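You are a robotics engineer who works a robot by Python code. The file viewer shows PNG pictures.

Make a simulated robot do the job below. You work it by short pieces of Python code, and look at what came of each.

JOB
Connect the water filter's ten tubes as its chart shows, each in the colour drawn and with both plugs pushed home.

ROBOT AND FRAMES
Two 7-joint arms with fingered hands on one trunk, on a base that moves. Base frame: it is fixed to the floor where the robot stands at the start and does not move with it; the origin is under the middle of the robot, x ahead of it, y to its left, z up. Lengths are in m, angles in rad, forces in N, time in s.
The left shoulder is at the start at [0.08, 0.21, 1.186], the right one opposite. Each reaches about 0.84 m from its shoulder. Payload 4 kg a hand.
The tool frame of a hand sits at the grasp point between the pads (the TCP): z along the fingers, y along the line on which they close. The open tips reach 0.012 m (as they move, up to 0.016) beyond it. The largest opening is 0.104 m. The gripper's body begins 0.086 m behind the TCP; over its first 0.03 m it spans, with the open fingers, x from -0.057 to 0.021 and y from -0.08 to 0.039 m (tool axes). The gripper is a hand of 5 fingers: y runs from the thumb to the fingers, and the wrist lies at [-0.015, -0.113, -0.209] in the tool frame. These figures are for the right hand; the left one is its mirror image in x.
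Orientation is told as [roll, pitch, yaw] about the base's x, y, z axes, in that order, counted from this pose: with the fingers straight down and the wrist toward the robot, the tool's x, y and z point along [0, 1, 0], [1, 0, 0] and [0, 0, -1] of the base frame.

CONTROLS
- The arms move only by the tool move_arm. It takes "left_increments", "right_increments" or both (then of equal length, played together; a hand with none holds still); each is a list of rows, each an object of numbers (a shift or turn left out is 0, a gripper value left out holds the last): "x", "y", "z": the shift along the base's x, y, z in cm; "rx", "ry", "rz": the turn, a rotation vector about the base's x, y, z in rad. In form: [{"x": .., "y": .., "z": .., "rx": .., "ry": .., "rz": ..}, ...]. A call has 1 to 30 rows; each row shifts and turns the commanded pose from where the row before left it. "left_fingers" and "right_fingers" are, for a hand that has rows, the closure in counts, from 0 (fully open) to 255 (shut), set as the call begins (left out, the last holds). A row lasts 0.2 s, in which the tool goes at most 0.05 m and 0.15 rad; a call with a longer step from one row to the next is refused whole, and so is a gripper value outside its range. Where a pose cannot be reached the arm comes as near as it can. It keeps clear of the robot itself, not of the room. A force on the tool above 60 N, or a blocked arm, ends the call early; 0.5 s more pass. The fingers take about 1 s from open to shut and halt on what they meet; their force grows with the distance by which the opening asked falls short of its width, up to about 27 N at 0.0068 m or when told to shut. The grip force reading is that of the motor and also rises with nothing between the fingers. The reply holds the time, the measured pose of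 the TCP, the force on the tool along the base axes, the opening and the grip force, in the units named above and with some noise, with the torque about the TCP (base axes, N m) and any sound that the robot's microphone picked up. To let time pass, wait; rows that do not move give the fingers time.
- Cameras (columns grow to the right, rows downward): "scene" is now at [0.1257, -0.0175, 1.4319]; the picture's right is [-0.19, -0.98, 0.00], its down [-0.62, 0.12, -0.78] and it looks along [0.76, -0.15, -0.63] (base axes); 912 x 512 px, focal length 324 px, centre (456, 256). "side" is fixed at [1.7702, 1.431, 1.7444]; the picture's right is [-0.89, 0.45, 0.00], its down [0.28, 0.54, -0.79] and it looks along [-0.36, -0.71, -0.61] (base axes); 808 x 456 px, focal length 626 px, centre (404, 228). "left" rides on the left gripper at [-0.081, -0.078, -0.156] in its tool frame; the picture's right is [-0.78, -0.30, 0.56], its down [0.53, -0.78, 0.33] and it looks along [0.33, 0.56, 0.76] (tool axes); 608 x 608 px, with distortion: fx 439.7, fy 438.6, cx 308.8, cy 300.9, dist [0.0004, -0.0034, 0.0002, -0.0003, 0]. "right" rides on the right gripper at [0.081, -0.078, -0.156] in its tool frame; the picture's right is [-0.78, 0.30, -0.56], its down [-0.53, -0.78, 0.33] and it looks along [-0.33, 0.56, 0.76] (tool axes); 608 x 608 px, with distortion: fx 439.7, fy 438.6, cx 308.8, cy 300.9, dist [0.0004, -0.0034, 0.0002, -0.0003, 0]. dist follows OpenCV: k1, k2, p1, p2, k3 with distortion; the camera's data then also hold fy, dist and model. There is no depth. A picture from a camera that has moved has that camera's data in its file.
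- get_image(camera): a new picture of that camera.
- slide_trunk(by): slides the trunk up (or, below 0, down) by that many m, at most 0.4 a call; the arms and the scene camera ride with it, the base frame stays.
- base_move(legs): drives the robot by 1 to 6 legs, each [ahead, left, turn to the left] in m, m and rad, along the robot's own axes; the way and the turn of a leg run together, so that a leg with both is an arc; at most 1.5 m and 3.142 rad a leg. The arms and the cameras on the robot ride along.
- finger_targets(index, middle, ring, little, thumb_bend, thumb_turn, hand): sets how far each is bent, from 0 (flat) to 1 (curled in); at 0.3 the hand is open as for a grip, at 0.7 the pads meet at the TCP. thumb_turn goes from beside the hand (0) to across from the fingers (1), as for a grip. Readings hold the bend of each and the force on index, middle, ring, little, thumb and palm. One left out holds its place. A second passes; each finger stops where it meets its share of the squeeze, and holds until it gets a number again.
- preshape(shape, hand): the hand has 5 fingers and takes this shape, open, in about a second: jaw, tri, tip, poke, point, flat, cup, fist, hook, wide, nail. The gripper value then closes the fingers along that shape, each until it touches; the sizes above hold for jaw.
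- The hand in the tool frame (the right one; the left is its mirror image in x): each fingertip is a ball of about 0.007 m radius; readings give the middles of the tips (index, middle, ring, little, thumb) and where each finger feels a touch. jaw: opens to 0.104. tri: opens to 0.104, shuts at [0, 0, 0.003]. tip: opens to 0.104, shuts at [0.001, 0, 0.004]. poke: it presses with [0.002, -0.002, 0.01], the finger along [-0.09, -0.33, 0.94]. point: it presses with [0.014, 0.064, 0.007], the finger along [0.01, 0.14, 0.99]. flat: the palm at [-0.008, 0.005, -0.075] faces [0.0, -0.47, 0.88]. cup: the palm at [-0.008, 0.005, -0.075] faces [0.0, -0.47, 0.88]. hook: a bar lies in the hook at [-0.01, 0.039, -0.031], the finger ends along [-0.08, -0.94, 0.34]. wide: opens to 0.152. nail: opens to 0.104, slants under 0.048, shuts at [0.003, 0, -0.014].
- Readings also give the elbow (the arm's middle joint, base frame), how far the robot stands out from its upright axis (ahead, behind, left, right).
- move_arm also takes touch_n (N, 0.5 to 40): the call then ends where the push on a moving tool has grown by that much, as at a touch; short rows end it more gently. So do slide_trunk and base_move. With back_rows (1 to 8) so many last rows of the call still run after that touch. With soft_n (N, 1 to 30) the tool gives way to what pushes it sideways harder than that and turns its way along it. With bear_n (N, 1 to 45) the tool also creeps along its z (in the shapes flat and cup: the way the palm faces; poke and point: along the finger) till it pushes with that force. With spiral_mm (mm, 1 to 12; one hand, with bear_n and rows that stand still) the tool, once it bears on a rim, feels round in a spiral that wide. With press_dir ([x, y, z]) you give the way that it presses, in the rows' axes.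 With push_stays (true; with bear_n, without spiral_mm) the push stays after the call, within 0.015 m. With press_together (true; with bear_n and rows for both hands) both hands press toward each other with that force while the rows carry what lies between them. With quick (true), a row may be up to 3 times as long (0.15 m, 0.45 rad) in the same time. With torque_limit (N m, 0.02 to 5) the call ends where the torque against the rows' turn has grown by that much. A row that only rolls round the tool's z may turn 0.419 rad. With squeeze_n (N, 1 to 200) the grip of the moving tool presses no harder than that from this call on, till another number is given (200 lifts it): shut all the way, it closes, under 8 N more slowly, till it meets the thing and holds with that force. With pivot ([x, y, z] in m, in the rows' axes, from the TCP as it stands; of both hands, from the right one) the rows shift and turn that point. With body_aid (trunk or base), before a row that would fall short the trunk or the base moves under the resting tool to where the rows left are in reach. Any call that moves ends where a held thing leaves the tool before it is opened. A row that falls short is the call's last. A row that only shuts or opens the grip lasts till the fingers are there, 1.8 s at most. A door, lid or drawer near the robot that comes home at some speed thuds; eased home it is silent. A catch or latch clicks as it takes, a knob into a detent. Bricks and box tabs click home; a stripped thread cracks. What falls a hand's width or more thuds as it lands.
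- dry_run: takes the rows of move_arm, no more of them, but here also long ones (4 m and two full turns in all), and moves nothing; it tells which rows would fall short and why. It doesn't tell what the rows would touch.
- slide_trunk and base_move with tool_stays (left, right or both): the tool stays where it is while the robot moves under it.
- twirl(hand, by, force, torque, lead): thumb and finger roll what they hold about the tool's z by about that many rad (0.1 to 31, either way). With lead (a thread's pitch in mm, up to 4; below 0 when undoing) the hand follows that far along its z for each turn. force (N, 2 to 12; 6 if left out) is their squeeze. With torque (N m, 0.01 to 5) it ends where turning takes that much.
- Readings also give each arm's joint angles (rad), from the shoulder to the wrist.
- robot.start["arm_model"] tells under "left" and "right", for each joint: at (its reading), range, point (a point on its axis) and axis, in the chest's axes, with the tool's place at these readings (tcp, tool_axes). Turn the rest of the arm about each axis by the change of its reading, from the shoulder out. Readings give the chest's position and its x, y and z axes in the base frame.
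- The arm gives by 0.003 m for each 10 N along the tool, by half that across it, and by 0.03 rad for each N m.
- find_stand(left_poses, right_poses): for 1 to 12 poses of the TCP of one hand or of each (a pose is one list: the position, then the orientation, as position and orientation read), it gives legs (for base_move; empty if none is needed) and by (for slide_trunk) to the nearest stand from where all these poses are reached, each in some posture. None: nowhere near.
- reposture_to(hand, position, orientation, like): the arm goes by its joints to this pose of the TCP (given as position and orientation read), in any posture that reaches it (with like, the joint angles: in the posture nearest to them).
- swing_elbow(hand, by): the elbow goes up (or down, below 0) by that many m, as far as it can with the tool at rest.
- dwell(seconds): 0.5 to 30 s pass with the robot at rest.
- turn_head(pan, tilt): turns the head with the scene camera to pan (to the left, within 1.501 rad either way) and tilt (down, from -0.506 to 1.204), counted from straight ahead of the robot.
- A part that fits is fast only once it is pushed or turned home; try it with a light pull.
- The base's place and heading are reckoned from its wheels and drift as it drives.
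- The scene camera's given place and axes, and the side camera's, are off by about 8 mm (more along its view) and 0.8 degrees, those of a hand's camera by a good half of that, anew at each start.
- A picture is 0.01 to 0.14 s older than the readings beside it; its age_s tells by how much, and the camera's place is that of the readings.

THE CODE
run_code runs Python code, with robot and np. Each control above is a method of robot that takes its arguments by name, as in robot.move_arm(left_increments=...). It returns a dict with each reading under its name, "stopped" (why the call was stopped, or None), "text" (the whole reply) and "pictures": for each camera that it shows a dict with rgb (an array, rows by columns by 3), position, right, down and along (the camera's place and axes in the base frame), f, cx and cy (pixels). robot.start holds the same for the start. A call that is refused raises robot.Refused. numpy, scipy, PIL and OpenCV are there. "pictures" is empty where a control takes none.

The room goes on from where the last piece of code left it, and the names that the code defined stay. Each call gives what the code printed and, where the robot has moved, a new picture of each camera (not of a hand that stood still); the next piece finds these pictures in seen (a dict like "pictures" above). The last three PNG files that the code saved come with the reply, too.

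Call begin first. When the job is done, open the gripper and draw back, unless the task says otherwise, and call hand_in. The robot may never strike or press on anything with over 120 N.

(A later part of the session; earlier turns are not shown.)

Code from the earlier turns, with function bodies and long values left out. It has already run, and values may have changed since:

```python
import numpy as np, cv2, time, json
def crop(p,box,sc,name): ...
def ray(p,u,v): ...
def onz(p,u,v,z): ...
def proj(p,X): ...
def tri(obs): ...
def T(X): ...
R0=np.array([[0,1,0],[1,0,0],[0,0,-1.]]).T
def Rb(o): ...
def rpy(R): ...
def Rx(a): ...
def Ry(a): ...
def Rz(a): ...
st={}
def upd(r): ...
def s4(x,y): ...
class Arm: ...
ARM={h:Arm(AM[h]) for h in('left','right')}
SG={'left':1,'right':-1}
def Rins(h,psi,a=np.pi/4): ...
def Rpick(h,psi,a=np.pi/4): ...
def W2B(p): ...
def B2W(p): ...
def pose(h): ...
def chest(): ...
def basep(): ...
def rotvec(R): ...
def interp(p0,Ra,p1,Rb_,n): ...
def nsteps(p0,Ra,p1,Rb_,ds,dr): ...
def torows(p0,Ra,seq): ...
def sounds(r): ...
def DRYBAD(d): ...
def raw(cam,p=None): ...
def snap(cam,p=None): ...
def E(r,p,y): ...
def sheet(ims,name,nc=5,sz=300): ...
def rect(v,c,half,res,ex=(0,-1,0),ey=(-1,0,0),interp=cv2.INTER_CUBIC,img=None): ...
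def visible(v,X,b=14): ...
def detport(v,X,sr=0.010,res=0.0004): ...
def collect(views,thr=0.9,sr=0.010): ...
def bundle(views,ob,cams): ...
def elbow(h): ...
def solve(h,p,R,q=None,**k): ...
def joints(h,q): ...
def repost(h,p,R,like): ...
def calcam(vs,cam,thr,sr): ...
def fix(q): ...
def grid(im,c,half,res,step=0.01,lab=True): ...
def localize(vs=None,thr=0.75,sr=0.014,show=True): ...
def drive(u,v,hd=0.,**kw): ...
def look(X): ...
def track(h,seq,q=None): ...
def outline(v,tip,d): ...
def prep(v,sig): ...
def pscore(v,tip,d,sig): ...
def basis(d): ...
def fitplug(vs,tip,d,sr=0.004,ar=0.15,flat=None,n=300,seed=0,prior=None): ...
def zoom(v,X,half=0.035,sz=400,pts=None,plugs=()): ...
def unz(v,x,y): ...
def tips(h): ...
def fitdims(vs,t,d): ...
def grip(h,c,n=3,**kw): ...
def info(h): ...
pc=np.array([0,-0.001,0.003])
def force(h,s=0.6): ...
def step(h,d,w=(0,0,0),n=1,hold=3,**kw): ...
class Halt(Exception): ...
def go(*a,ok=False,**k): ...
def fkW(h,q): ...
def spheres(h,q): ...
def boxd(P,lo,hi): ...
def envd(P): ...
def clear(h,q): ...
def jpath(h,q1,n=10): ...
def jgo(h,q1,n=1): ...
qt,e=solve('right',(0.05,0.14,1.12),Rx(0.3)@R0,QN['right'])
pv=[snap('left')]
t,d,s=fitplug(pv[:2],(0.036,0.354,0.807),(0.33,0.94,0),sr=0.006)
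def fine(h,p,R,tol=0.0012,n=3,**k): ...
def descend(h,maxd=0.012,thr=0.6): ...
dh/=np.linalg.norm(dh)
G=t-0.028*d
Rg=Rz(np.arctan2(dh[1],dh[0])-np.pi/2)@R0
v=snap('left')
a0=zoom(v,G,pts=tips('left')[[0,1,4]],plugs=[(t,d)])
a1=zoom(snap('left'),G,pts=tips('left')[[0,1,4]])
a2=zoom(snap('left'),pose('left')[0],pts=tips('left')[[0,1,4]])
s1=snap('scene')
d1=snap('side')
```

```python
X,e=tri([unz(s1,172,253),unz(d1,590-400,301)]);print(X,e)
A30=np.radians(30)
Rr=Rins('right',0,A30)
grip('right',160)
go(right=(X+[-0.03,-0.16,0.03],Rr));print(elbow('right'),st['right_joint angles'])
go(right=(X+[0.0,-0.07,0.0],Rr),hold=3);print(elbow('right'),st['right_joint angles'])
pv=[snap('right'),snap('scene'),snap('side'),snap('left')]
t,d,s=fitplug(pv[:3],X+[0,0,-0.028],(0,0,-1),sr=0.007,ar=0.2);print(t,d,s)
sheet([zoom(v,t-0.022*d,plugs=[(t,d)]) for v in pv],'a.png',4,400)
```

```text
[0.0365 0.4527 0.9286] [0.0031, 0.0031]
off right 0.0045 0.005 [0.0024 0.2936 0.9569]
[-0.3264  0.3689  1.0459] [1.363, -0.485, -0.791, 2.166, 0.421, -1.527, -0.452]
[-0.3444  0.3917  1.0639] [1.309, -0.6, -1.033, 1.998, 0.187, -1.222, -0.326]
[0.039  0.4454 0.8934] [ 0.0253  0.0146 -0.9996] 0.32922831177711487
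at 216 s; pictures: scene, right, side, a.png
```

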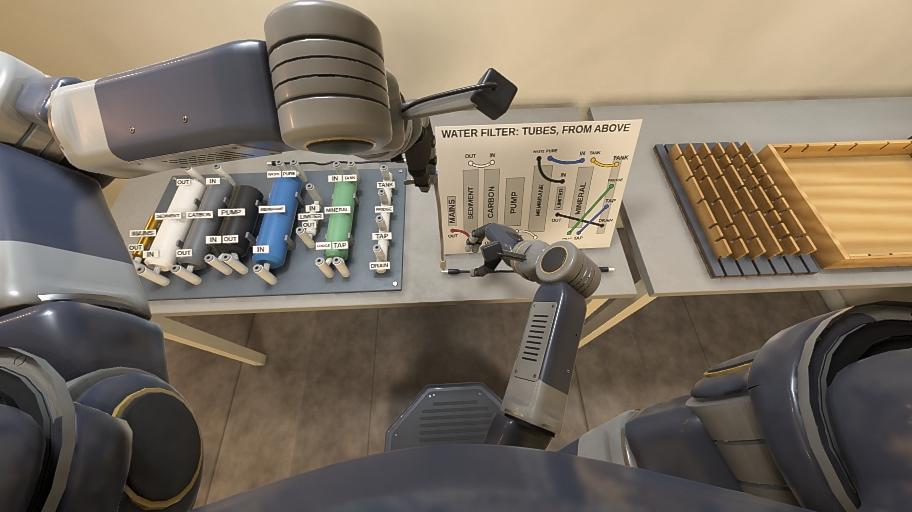

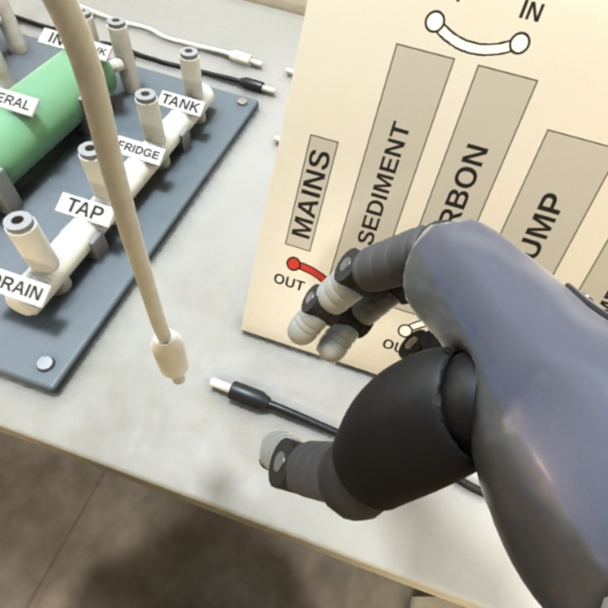

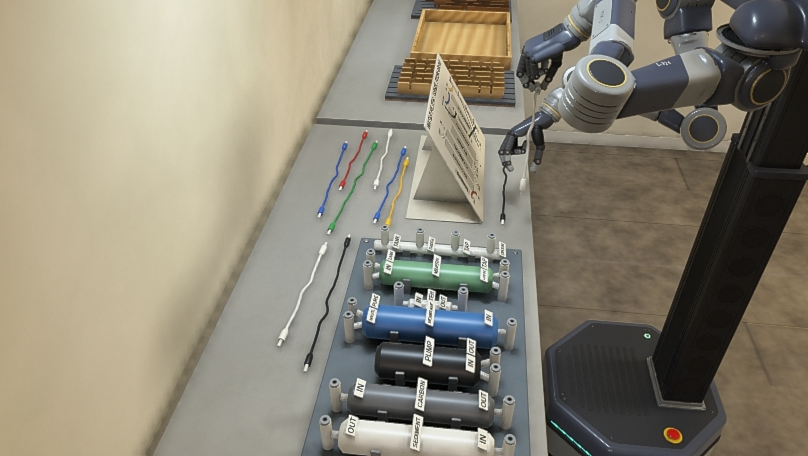

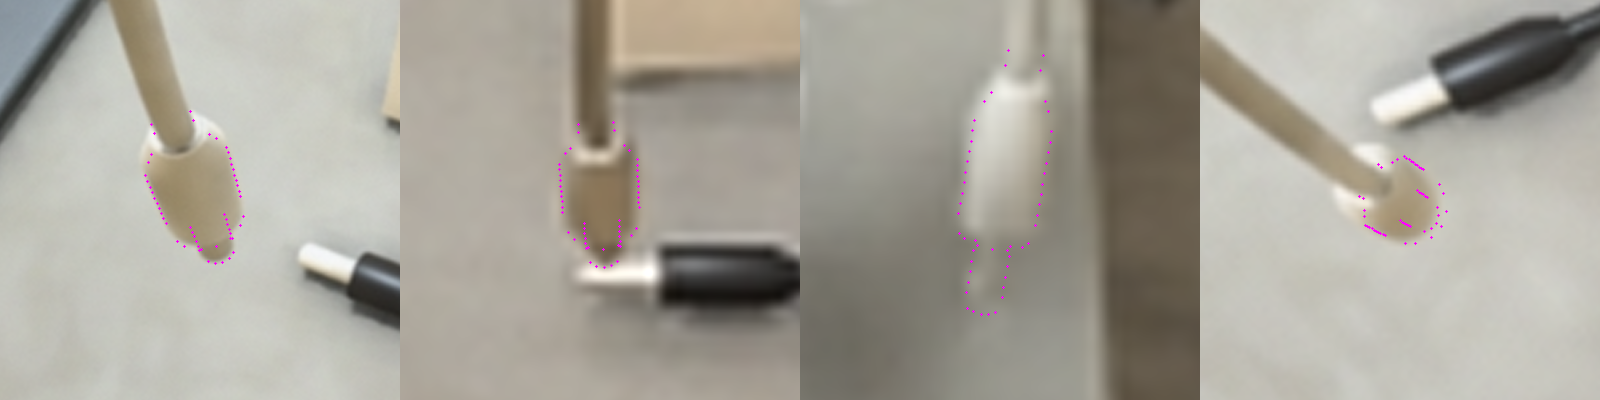

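```python
def postures(h,p,R,n=14,seed=0):
    rng=np.random.default_rng(seed);A=ARM[h];out=[];c,C=chest();sg=SG[h]
    for i in range(n):
        q=np.array([rng.uniform(-0.6,1.3),rng.uniform(0.1,1.3),rng.uniform(-1.5,0.3),1.7,rng.uniform(-0.8,1.5),-1.3,rng.uniform(-0.5,1.0)])
        q,e=A.ik(C.T@(np.array(p)-c),C.T@R,q,it=40)
        if e<0.001: out.append(q)
    return out
def pcost(h,q):
    A=ARM[h];x,R,P,_=A.fk(q);mg=np.minimum(q-A.lim[:,0],A.lim[:,1]-q)
    out=SG[h]*(P[3][1]-P[1][1])
    return np.sum(np.maximum(0,0.5-mg)**2)*4+30*max(0,0.08-out)**2+8*max(0,out-0.2)**2+0.15*max(0,abs(q[0])-0.5)**2+2*max(0,0.45-q[1])**2+300*np.sum(np.maximum(0,0.05-clear(h,q)[:3])**2)*0
def bestq(h,p,R,**k):
    qs=postures(h,p,R,**k)
    return min(qs,key=lambda q:pcost(h,q)) if qs else None
Pp=X+[0.0,-0.13,0.02]
for q in sorted(postures('right',Pp,Rr),key=lambda q:pcost('right',q))[:8]: print(q.round(2),round(pcost('right',q),3),joints('right',q)[3].round(3))
qb=bestq('right',Pp,Rr)
go(right=(Pp,Rr));jpath('right',qb,6)
```

```text
[-0.32 -0.2   0.36  2.05  0.52 -1.19  0.15] 0.958 [-0.358  0.205  1.016]
[-0.06 -0.19  0.13  2.05  0.51 -1.22  0.11] 0.993 [-0.357  0.221  1.015]
[ 0.04 -0.18  0.05  2.05  0.5  -1.22  0.09] 1.015 [-0.357  0.226  1.015]
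[ 0.12 -0.18 -0.02  2.05  0.5  -1.23  0.08] 1.039 [-0.357  0.231  1.015]
[ 0.19 -0.18 -0.08  2.05  0.49 -1.24  0.06] 1.062 [-0.356  0.235  1.015]
[ 0.23 -0.19 -0.12  2.05  0.49 -1.24  0.06] 1.076 [-0.356  0.237  1.015]
[ 0.41 -0.19 -0.28  2.05  0.48 -1.26  0.02] 1.159 [-0.355  0.248  1.015]
[ 0.49 -0.2  -0.35  2.05  0.47 -1.26  0.01] 1.204 [-0.354  0.253  1.015]
0.0 [0.032 0.322 0.951] [-0.324  0.364  1.044] [0.152 0.268 0.127 0.588]
0.17 [0.006 0.325 0.928] [-0.355  0.34   1.039] [0.129 0.258 0.135 0.613]
0.33 [-0.01   0.319  0.914] [-0.376  0.31   1.034] [0.115 0.262 0.14  0.627]
0.5 [-0.012  0.311  0.91 ] [-0.386  0.278  1.029] [0.111 0.269 0.139 0.629]
0.67 [-0.003  0.306  0.914] [-0.384  0.248  1.024] [0.117 0.273 0.135 0.62 ]
0.83 [0.015 0.31  0.928] [-0.374  0.223  1.02 ] [0.13  0.272 0.128 0.604]
1.0 [0.036 0.324 0.949] [-0.359  0.206  1.016] [0.15  0.265 0.123 0.584]
at 217 s; pictures: scene, right, side
```

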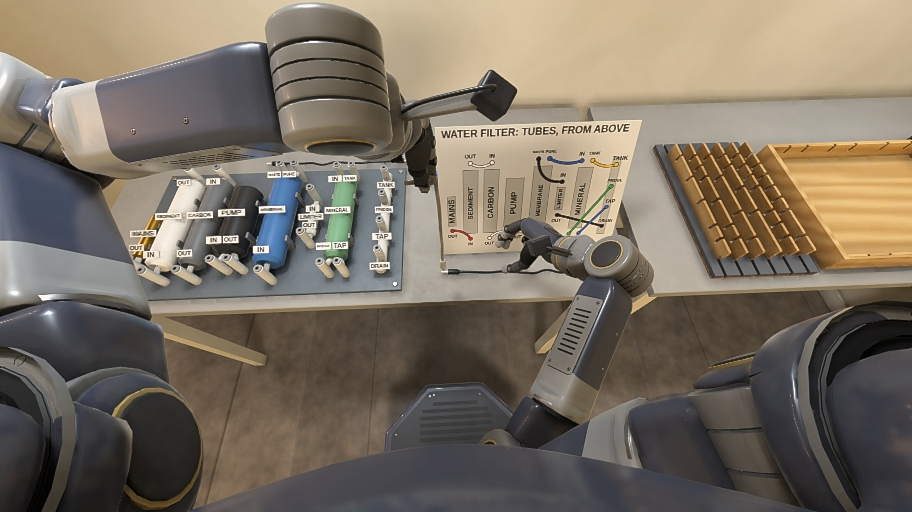

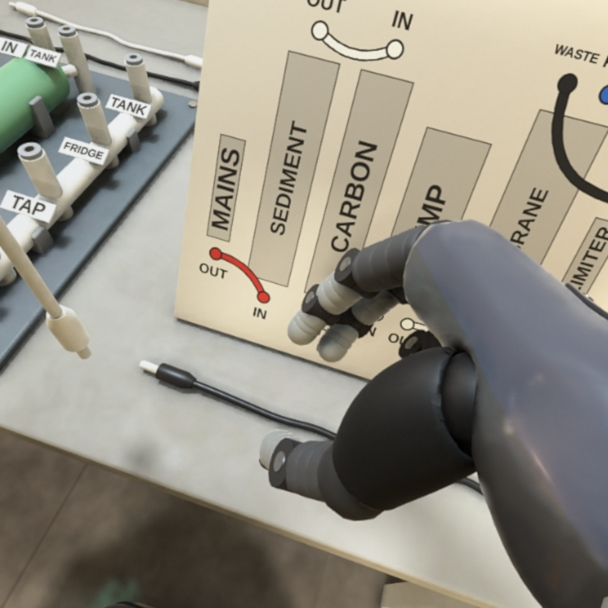

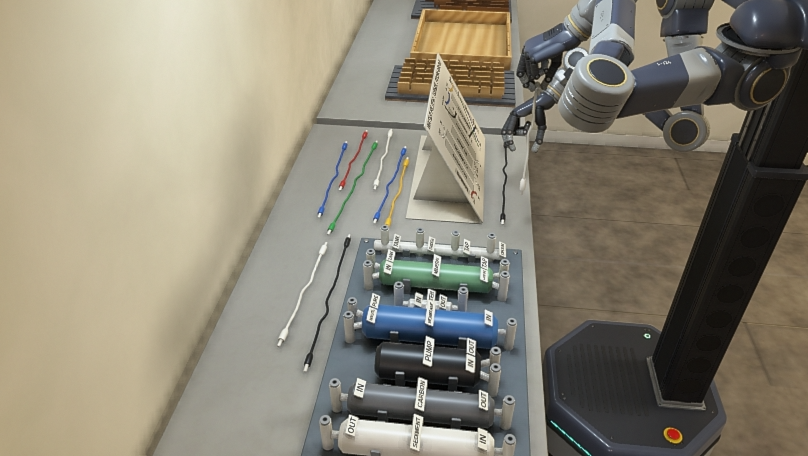

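```python
def ike(h,p,R,q,ew,it=50):
    """IK with the elbow drawn toward direction ew (chest axes)"""
    A=ARM[h];c,C=chest();p=C.T@(np.array(p)-c);R=C.T@R;q=np.array(q,float);lo=A.lim[:,0]+0.08;hi=A.lim[:,1]-0.08
    ew=np.array(ew)/np.linalg.norm(ew)
    for k in range(it):
        x,Rc,P,Ax=A.fk(q);e=np.r_[p-x,0.25*rotvec(R@Rc.T)];J=np.vstack([np.cross(Ax,x-P).T,0.25*Ax.T])
        Je=np.cross(Ax,P[3]-P).T;Je[:,3:]=0;w=0.08 if k<it-12 else 0.0
        ee=P[1]+0.3*ew-P[3];bar=np.where(q>hi-0.25,hi-0.25-q,np.where(q<lo+0.25,lo+0.25-q,0))
        M=np.vstack([J,w*Je,np.diag(w*0.6*(bar!=0)),0.012*np.eye(7)]);dq=np.linalg.lstsq(M,np.r_[e,w*ee,w*0.6*bar,np.zeros(7)],rcond=None)[0]
        m=np.abs(dq).max()
        if m>0.3:dq*=0.3/m
        q=np.clip(q+dq,lo,hi)
    return q,np.linalg.norm(e)
def postures(h,p,R,**k):
    out=[]
    for ew in((0.5,0.3,-0.8),(0.5,0.6,-0.6),(0.5,0.8,-0.3),(0.6,0.8,0.1),(0.7,0.1,-0.7)):
        q,e=ike(h,p,R,[0.5,0.7,-0.7,1.8,0.5,-1.4,0.3],np.array(ew)*[1,SG[h],1])
        if e<0.001: out.append(q)
    return out
for q in sorted(postures('right',Pp,Rr),key=lambda q:pcost('right',q))[:8]: print(q.round(2),round(pcost('right',q),3),joints('right',q)[3].round(3))
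qb=bestq('right',Pp,Rr);jpath('right',qb,6)
```

```text
[ 1.32  1.12 -2.18  2.05  0.37 -0.61  1.46] 0.19 [-0.23  -0.046  1.185]
[ 1.17  1.31 -2.27  2.05  0.16 -0.54  1.89] 0.277 [-0.18  -0.051  1.241]
[ 1.04  1.44 -2.35  2.05 -0.04 -0.53  2.24] 0.41 [-0.143 -0.041  1.282]
[ 0.4  -0.19 -0.26  2.05  0.48 -1.25  0.03] 1.146 [-0.355  0.248  1.015]
[-1.44 -0.64  1.06  2.05  0.58 -0.87  0.73] 2.551 [-0.323  0.04   1.072]
0.0 [0.032 0.322 0.951] [-0.324  0.364  1.044] [0.152 0.268 0.127 0.588]
0.17 [0.082 0.303 0.986] [-0.314  0.287  1.014] [0.191 0.299 0.108 0.542]
0.33 [0.112 0.309 1.016] [-0.3    0.206  1.007] [0.222 0.307 0.102 0.516]
0.5 [0.119 0.33  1.029] [-0.282  0.126  1.022] [0.234 0.295 0.104 0.509]
0.67 [0.106 0.349 1.018] [-0.264  0.054  1.059] [0.221 0.274 0.108 0.522]
0.83 [0.076 0.35  0.987] [-0.246 -0.005  1.115] [0.189 0.257 0.114 0.548]
1.0 [0.036 0.323 0.949] [-0.23  -0.046  1.185] [0.149 0.266 0.122 0.584]
at 217 s; pictures: none, as the robot has not moved
```

```python
qb,e=solve('right',Pp,Rr,[-0.3,-0.2,0.36,2.05,0.52,-1.19,0.15]);jgo('right',qb,3);print(elbow('right'),st['right_joint angles'])
G=t-0.028*d
fine('right',G+[0,-0.04,0]-Rr@pc,Rr)
pv=[snap('right'),snap('scene'),snap('side')]
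t,d,s=fitplug(pv,t,d,sr=0.004,ar=0.1);print(t,d,s)
ims=[zoom(v,t-0.022*d,plugs=[(t,d)],pts=tips('right')[[0,1,4]]) for v in pv]
G=t-0.028*d
fine('right',G-Rr@pc,Rr,ds=0.01)
pv=[snap('right'),snap('scene'),snap('side')]
ims+=[zoom(v,t-0.022*d,plugs=[(t,d)],pts=tips('right')[[0,1,4]]) for v in pv]
sheet(ims,'a.png',3,400)
```

```text
[-0.3572  0.2074  1.0173] [-0.271, -0.199, 0.326, 2.053, 0.529, -1.194, 0.131]
[0.0387 0.4445 0.8933] [ 0.0217  0.0022 -0.9998] 0.33252063393592834
at 226 s; pictures: scene, right, side, a.png
```

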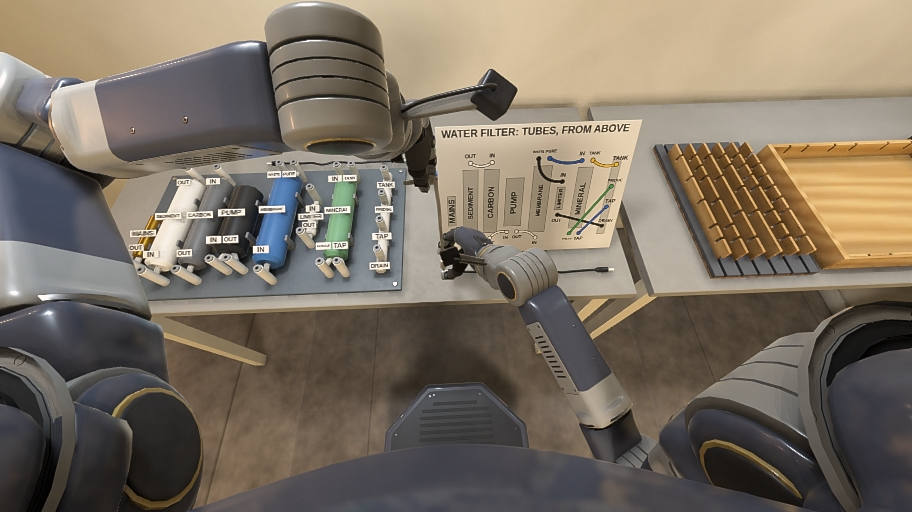

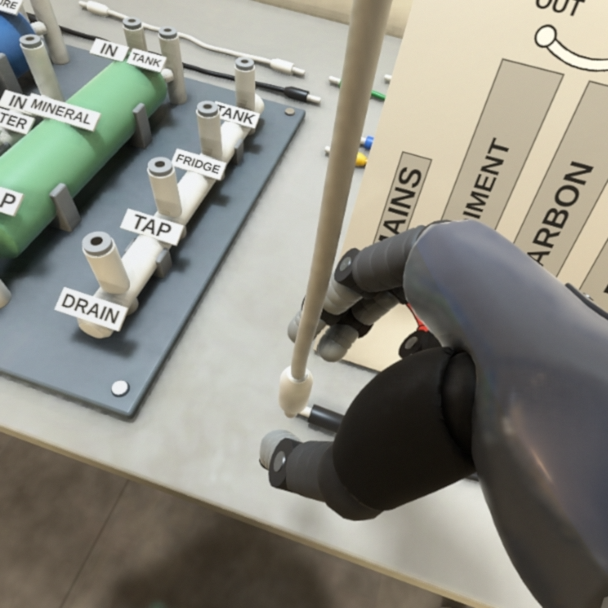

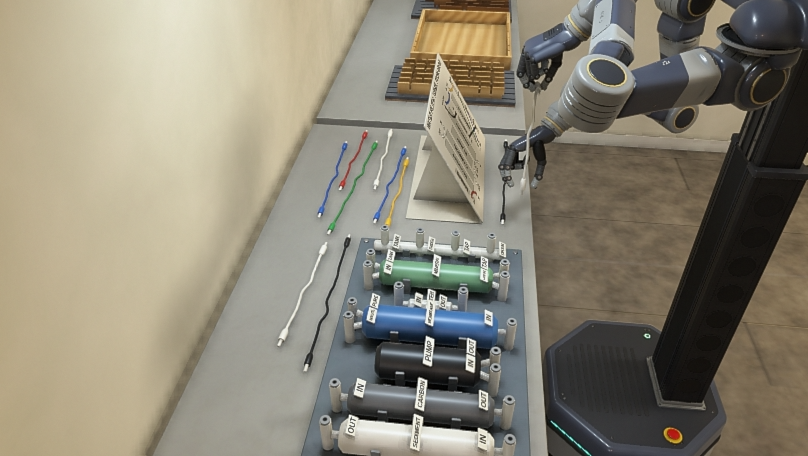

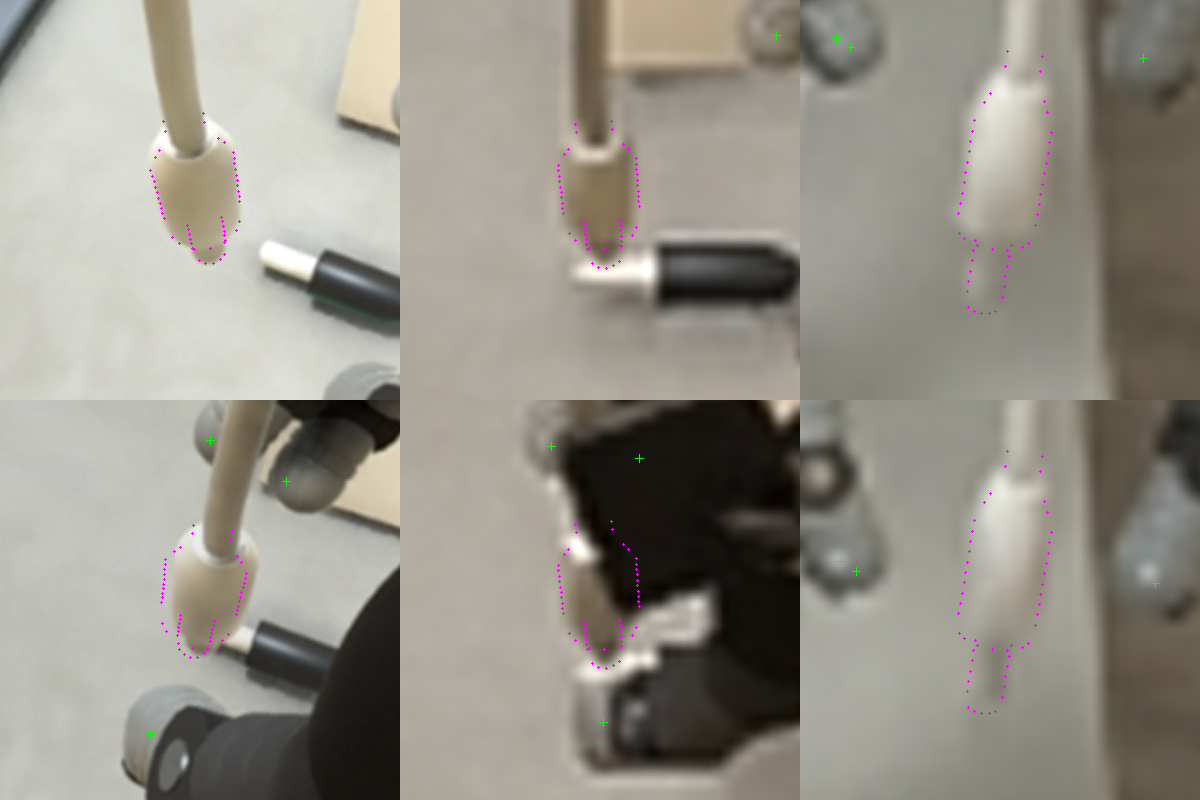

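```python
step('right',(0,-0.0015,0))
grip('right',255,n=6,squeeze_n=10);info('right');print(st['right_fingertips'],st.get('right_touch'))
pv=[snap('right'),snap('side')]
ims=[zoom(v,t-0.022*d,plugs=[(t,d)],pts=tips('right')[[0,1,4]]) for v in pv]
step('left',(0,0.03,-0.03),n=3)
upd(robot.dwell(seconds=5));info('right');print(st['right_fingertips'],st.get('right_touch'))
pv=[snap('right'),snap('side'),snap('left')]
ims+=[zoom(v,t-0.022*d,plugs=[(t,d)],pts=tips('right')[[0,1,4]]) for v in pv]
sheet(ims,'a.png',5,320)
```

```text
right p [0.0393 0.4409 0.9246] F [0.1 0.  0. ] gap 0.006 grip 7.9 ff [4.9, 1.8, 0.0, 0.0, 5.1, 0.1] tips [0.0087, 0.0093, 0.0039] [-0.0004, -0.012, 0.0032]
[[0.0087, 0.0093, 0.0039], [-0.0084, 0.0037, 0.0025], [-0.0252, -0.0065, -0.0616], [-0.0358, -0.0086, -0.0673], [-0.0004, -0.012, 0.0032]] [[0.0069, 0.0047, 0.0031], [-0.0049, 0.0003, 0.0096], None, None, [0.001, -0.0076, 0.0022]]
right p [0.0393 0.441  0.9245] F [ 0.  -0.1  0.1] gap 0.0007 grip 9.9 ff [8.9, 0.0, 0.0, 0.1, 8.9, 0.1] tips [0.0119, 0.008, 0.0051] [0.0001, -0.0122, 0.0027]
[[0.0119, 0.008, 0.0051], [-0.0089, -0.0005, 0.001], [-0.0248, -0.0039, -0.0645], [-0.0371, -0.0059, -0.0708], [0.0001, -0.0122, 0.0027]] [[0.0083, 0.004, 0.0051], None, None, None, [0.0016, -0.0075, 0.0039]]
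at 237 s; pictures: scene, right, left, side, a.png
```

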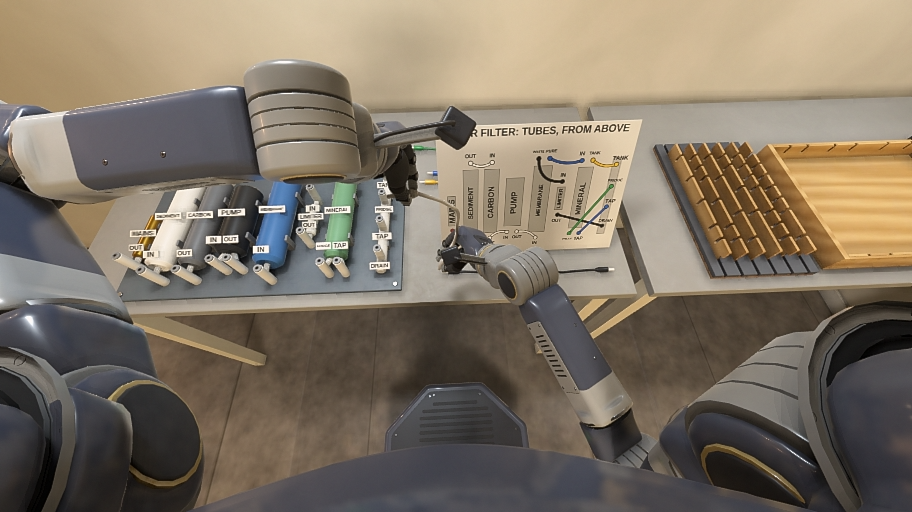

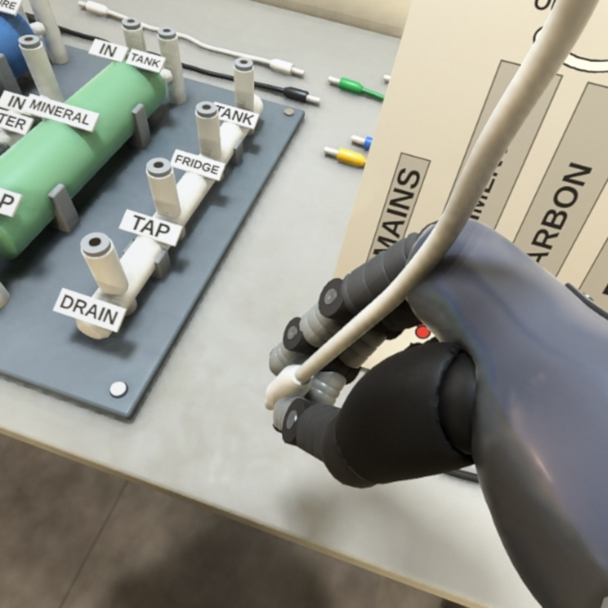

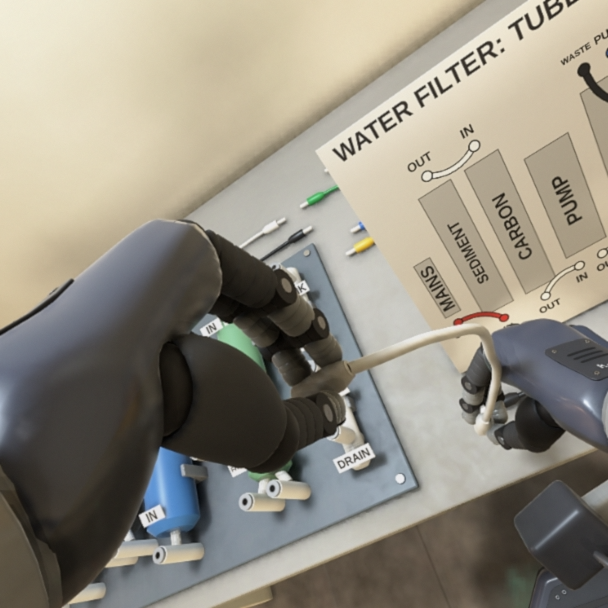

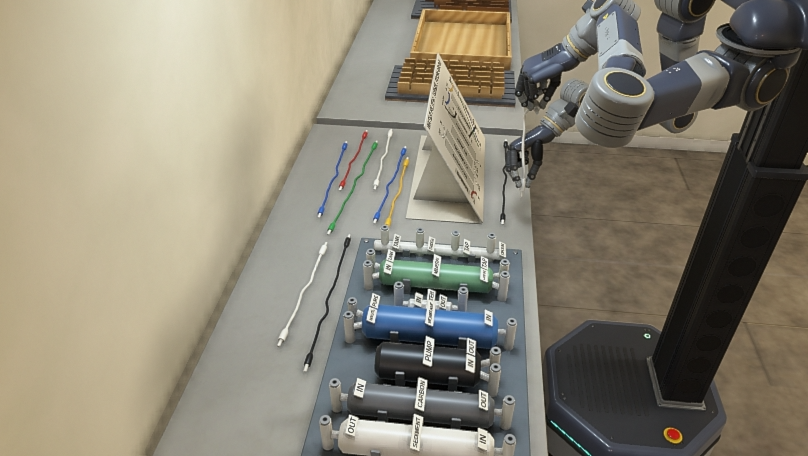

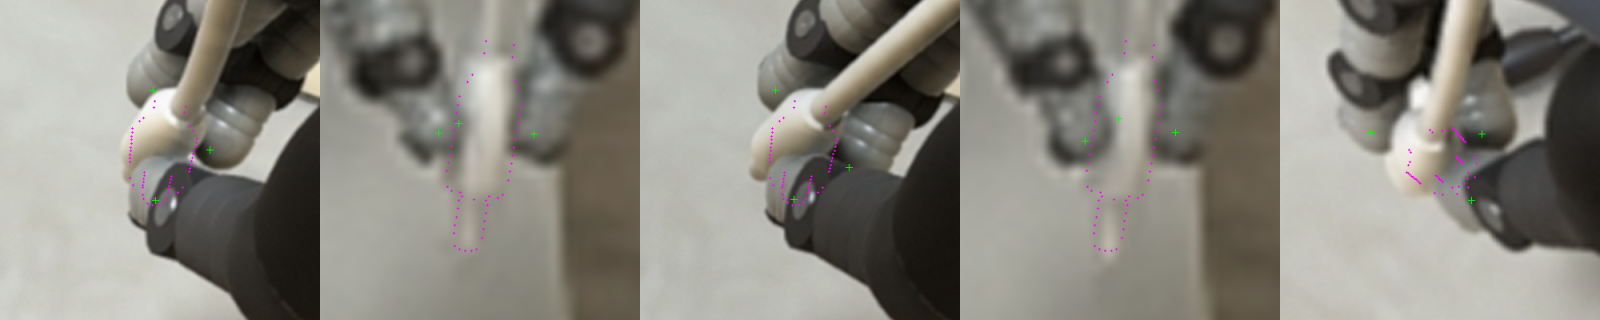

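```python
step('left',(0,-0.03,0.028),n=3)
grip('right',160,n=4);step('right',(0,-0.07,0),n=4)
upd(robot.preshape(shape='tip',hand='right'));grip('right',165)
upd(robot.dwell(seconds=2))
def findhang(h,t,d=(0,0,-1),cams=('scene','side'),sr=0.008,ar=0.15,ims=None,n=400):
    pv=[snap(h)]+[snap(c) for c in cams];pv=[v for v in pv if v['cam']==h or visible(v,np.array(t),20)]
    t,d,s=fitplug(pv,t,d,sr=sr,ar=ar,n=n);print('plug',t,d,round(s,3))
    if ims is not None: ims+=[zoom(v,t-0.022*d,plugs=[(t,d)],pts=tips(h)[[0,4]]) for v in pv]
    return t,d,pv
ims=[]
t,d,pv=findhang('right',t,ims=ims)
fine('right',t-0.029*d+[0,-0.02,0]-Rr@pc,Rr,ds=0.01)
t,d,pv=findhang('right',t,d,sr=0.003,cams=('side',),ims=ims)
sheet(ims,'a.png',5,320)
```

```text
plug [0.0399 0.4463 0.8937] [ 0.0283 -0.0032 -0.9996] 0.336
plug [0.0399 0.4461 0.8937] [-0.0196 -0.0287 -0.9994] 0.254
at 251 s; pictures: scene, right, left, side, a.png
```

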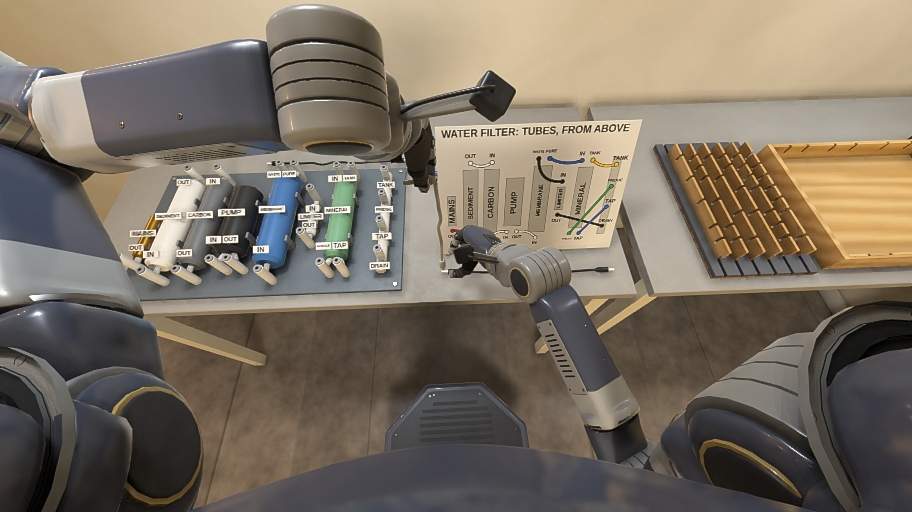

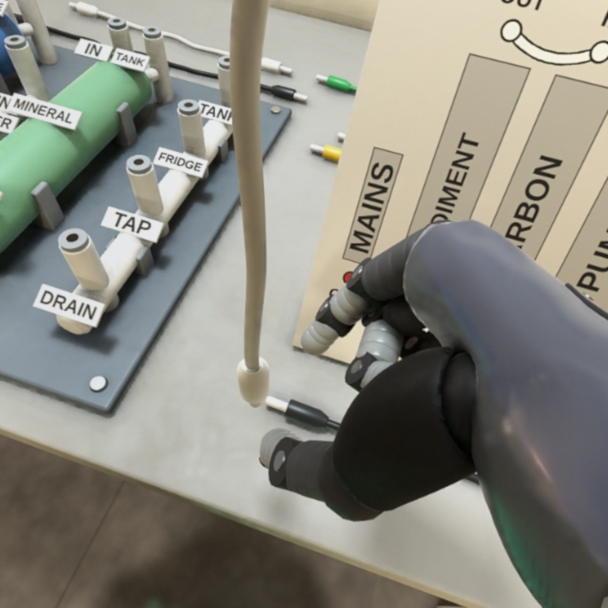

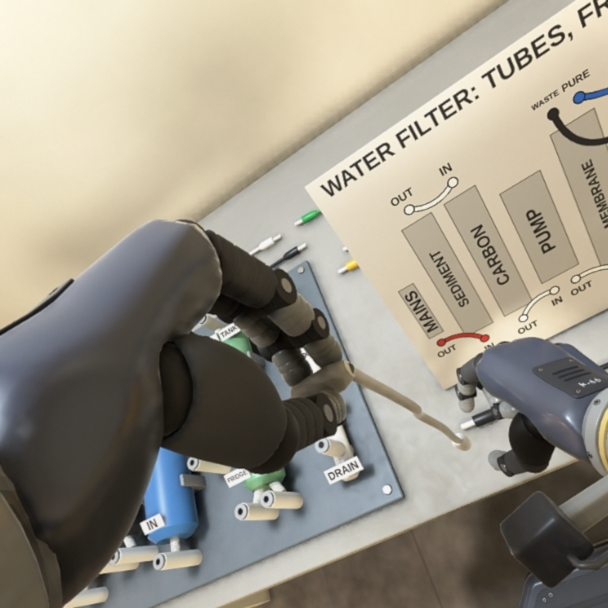

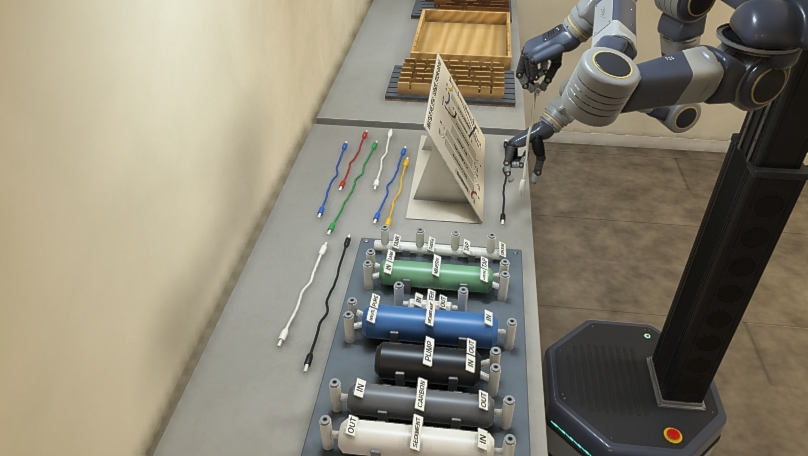

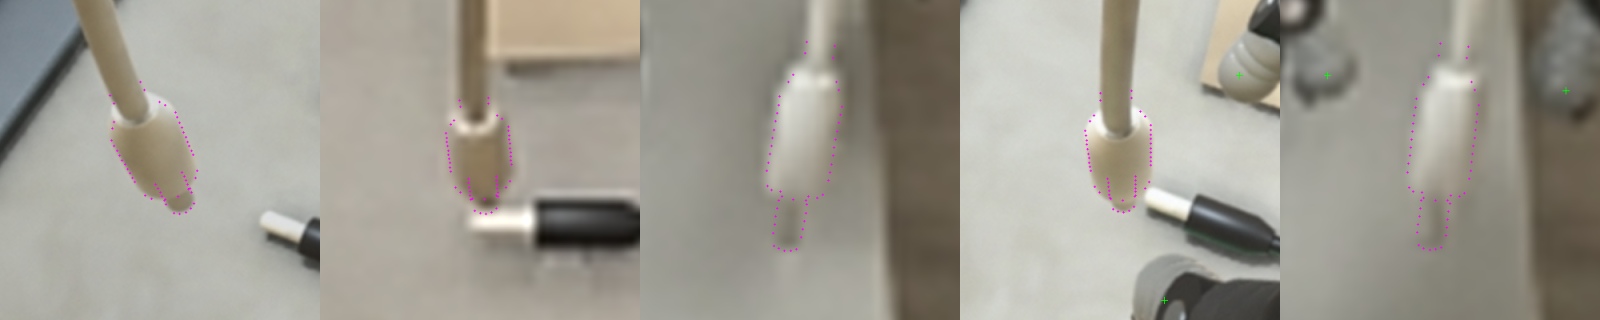

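```python
pc=np.array([0.0005,-0.0015,0.0035])
def centre(h,t,d,R,ims=None,cams=('side',),s=0.028,n=3):
    for i in range(n):
        fine(h,t-s*d-R@(pc*[-SG[h],1,1]),R,ds=0.01,tol=0.0008)
        t,d,pv=findhang(h,t,d,sr=0.002,ar=0.05,cams=cams,n=100)
        p,Rc=pose(h);e=Rc.T@(t-s*d-p)-pc*[-SG[h],1,1];print(' err tool',e*1000)
        if np.linalg.norm((Rc@e)[:2])<0.0012 and abs((Rc@e)[2])<0.002: break
    if ims is not None: ims+=[zoom(v,t-0.022*d,plugs=[(t,d)],pts=tips(h)[[0,4]]) for v in pv]
    return t,d
ims=[];t,d=centre('right',t,d,Rr,ims)
grip('right',255,n=6,squeeze_n=12);info('right');print(st.get('right_touch'))
ims+=[zoom(snap('right'),t-0.022*d,plugs=[(t,d)],pts=tips('right')[[0,4]])]
step('left',(0,0.05,-0.05),n=3)
upd(robot.dwell(seconds=6));info('right');print(st.get('right_touch'))
ims+=[zoom(snap(c),t-0.022*d,plugs=[(t,d)],pts=tips('right')[[0,4]]) for c in('right','side')]
sheet(ims,'a.png',5,320)
```

```text
plug [0.0395 0.4454 0.8938] [ 0.024  -0.0247 -0.9994] 0.265
 err tool [-2.5301 -0.8611 -3.1197]
plug [0.0395 0.4453 0.8935] [ 0.0243 -0.0226 -0.9994] 0.253
 err tool [-0.7102  0.0046 -0.6682]
right p [0.0404 0.4448 0.9241] F [-0.1 -0.2 -0.1] gap 0.0108 grip 12.2 ff [10.5, 0.0, 0.0, 0.0, 10.4, 0.1] tips [0.0027, 0.0104, 0.004] [-0.0001, -0.0119, 0.0021]
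[[0.0023, 0.0058, 0.003], None, None, None, [-0.0008, -0.0071, 0.0027]]
right p [0.0405 0.4449 0.9241] F [ 0.1  0.  -0.2] gap 0.0105 grip 11.8 ff [11.3, 0.0, 0.0, 0.0, 11.3, 0.1] tips [0.0027, 0.0104, 0.004] [0.0017, -0.0123, 0.0023]
[[0.0024, 0.0063, 0.0047], None, None, None, [0.0019, -0.0066, 0.0022]]
at 266 s; pictures: scene, right, left, side, a.png
```

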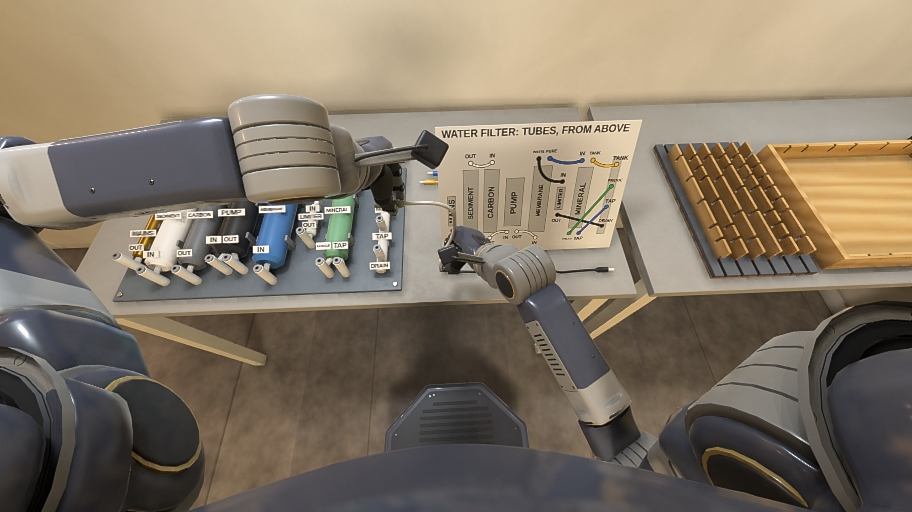

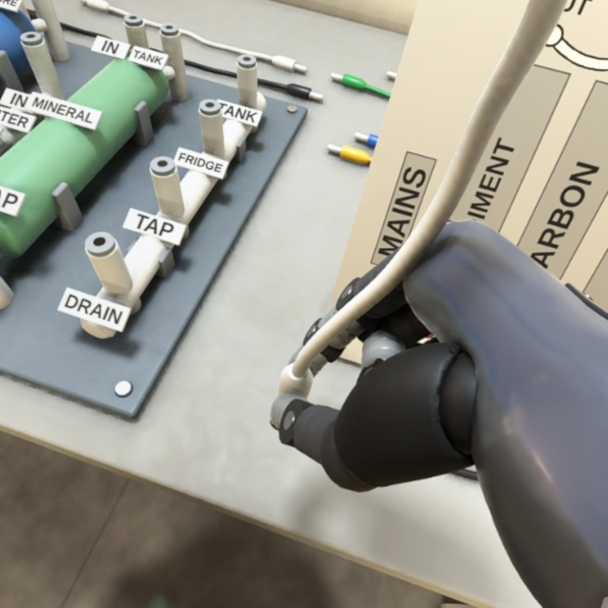

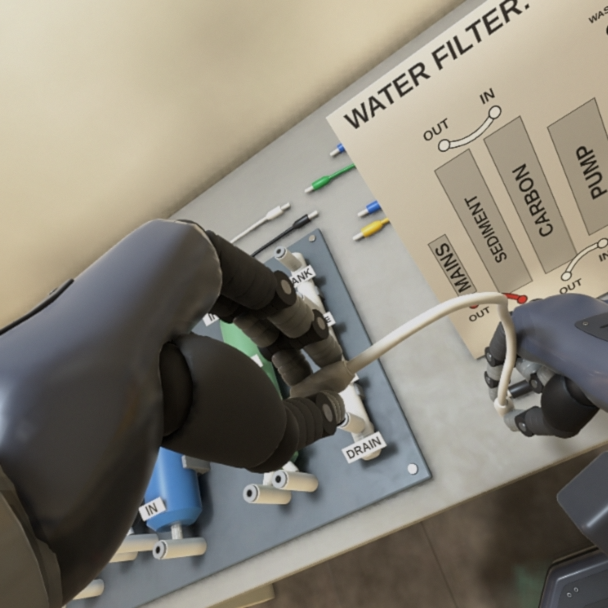

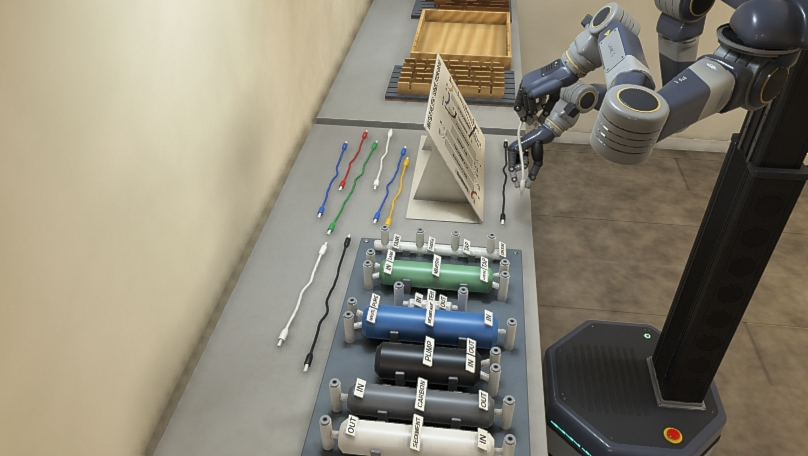

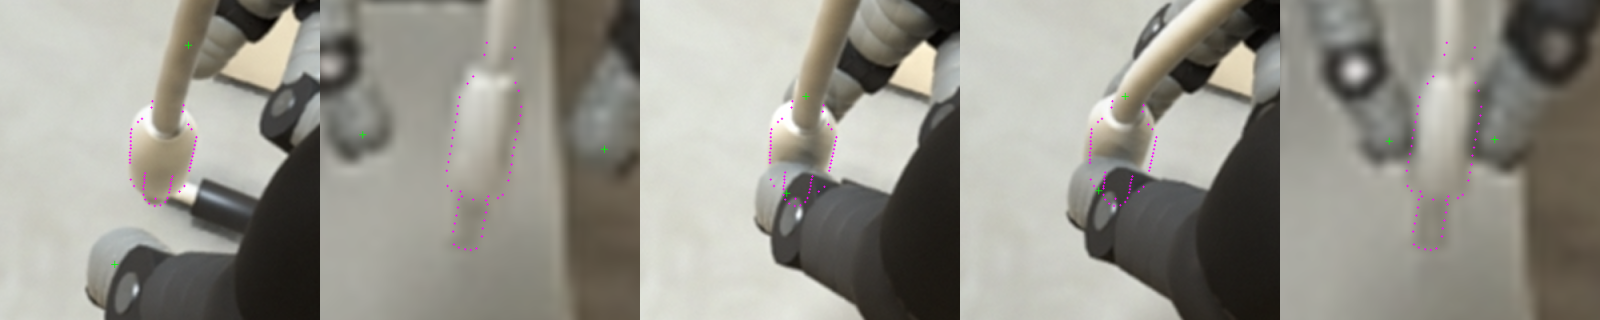

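```python
grip('right',255,n=3,squeeze_n=8);info('right');print(st.get('right_touch'))
def dtool(h,a): return np.array([SG[h]*np.sin(a),0,np.cos(a)])
HOLD={'left':np.pi/2,'right':A30}
def rear(h,p,R): return p+R@(pc*[-SG[h],1,1]-0.019*dtool(h,HOLD[h]))
def sim2(path,L=0.225,verbose=True):
    """path: list of (left pose,right pose)"""
    cur={h:pose(h) for h in SG};q={h:np.array(st[h+'_joint angles']) for h in SG};worst=[]
    for tl,tr in path:
        tg={'left':tl or cur['left'],'right':tr or cur['right']};tg={h:(np.array(tg[h][0],float),tg[h][1]) for h in tg}
        sq={h:interp(*cur[h],*tg[h],4) for h in SG};me=0;md=9;mc=np.ones(4)*9;ml=0
        for k in range(4):
            sp={}
            for h in SG:
                q[h],e=solve(h,*sq[h][k],q[h],it=25);me=max(me,e);sp[h]=spheres(h,q[h]);mc=np.minimum(mc,clear(h,q[h]))
            D=np.linalg.norm(sp['left'][0][:,None]-sp['right'][0][None],axis=2)-sp['left'][1][:,None]-sp['right'][1][None];md=min(md,D.min())
            if HOLD['left'] is not None and HOLD['right'] is not None: ml=max(ml,np.linalg.norm(rear('left',*sq['left'][k])-rear('right',*sq['right'][k])))
        if verbose: print('ik %.4f arms %.3f env'%(me,md),mc.round(3),'span %.3f'%ml)
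        worst.append((me,md,mc.min(),ml));cur=tg
    return np.array(worst)
def run2(path,L=0.225,**k):
    w=sim2(path,verbose=False)
    if w[:,3].max()>L or w[:,2].min()<0.0 or w[:,1].min()<0.0: print(w);raise Halt('path check')
    for tl,tr in path: go(left=tl,right=tr,**k)
path=[(((0.10,0.62,1.12),Rx(-0.3)@R0),((0.10,0.47,0.99),Rr)),
(((0.12,0.68,1.03),Rx(-0.45)@R0),((0.12,0.48,1.10),Rx(0.3)@Ry(-0.1)@R0)),
(((0.12,0.60,0.97),Rx(-0.52)@R0),((0.12,0.51,1.19),Ry(-0.4)@Rx(-0.1)@R0))]
sim2(path)
```

```text
right p [0.0404 0.445  0.9241] F [-0.3  0.2 -0.1] gap 0.0111 grip 8.1 ff [7.1, 0.0, 0.0, 0.0, 7.1, 0.1] tips [0.0013, 0.0109, 0.0043] [0.0, -0.0121, 0.0023]
[[0.0015, 0.0067, 0.0027], None, None, None, [0.0, -0.0068, 0.0031]]
ik 0.0000 arms 0.076 env [0.141 0.144 0.089 0.52 ] span 0.183
ik 0.0000 arms 0.096 env [0.221 0.148 0.101 0.5  ] span 0.192
ik 0.0000 arms 0.072 env [0.171 0.085 0.152 0.5  ] span 0.232
at 267 s; pictures: scene, side
```

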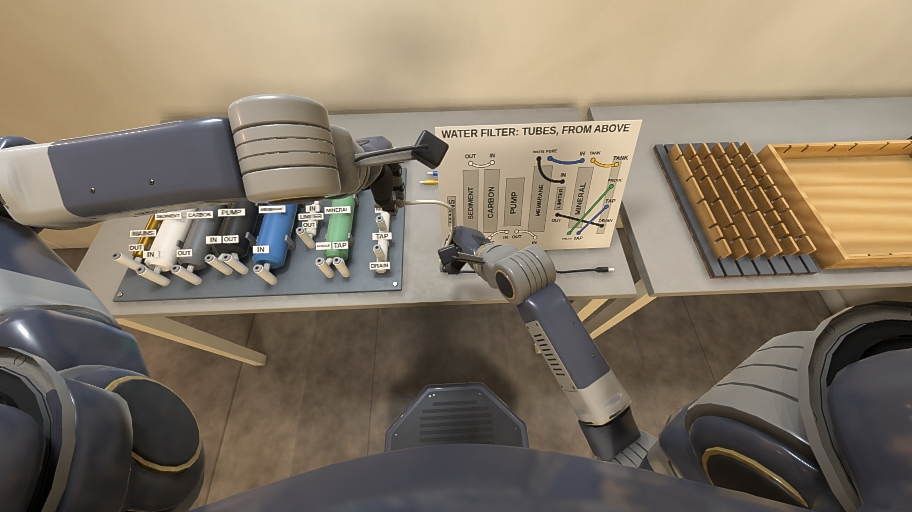

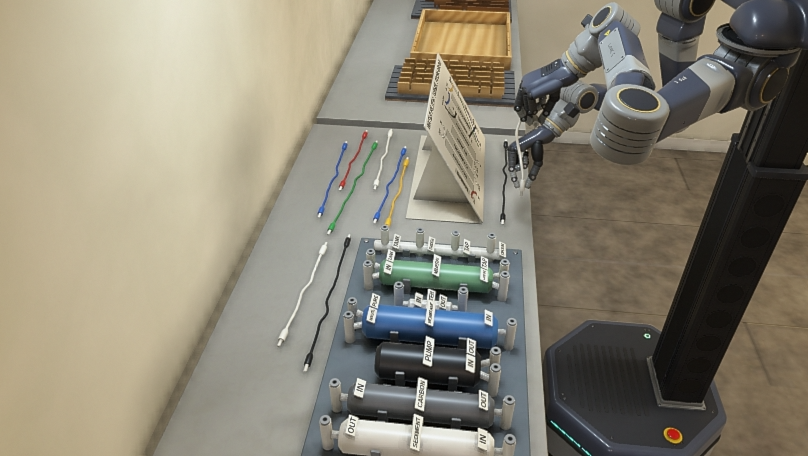

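```python
run2(path[:2],ds=0.02,hold=2);info('right');info('left');print(st.get('right_touch'))
def heldguess(h):
    p,R=pose(h);d=R@dtool(h,HOLD[h]);return p+R@(pc*[-SG[h],1,1])+0.028*d,d
look((0.12,0.55,1.05))
t,d=heldguess('right');pv=[snap(c) for c in('right','left','scene','side')]
sheet([zoom(v,t-0.022*d,plugs=[(t,d)],pts=tips('right')[[0,4]]) for v in pv],'a.png',4,400)
```

```text
off left 0.0041 0.004 [0.1187 0.6762 1.0294]
off right 0.0048 0.005 [0.1242 0.478  1.1013]
right p [0.1242 0.478  1.1013] F [0.2 0.2 0.2] gap 0.0101 grip 8.2 ff [6.8, 0.0, 0.1, 0.1, 6.7, 0.0] tips [0.0009, 0.0097, 0.0041] [-0.0007, -0.012, 0.002]
left p [0.1187 0.6762 1.0294] F [ 0.4 -0.1 -0.4] gap 0.0057 grip 9.6 ff [5.2, 4.7, 0.0, 0.0, 10.0, 0.0] tips [-0.0085, 0.0095, 0.0039] [-0.0006, -0.0122, 0.0027]
[[0.0016, 0.0055, 0.0041], None, None, None, [0.0002, -0.0068, 0.0028]]
at 272 s; pictures: scene, right, left, side, a.png
```

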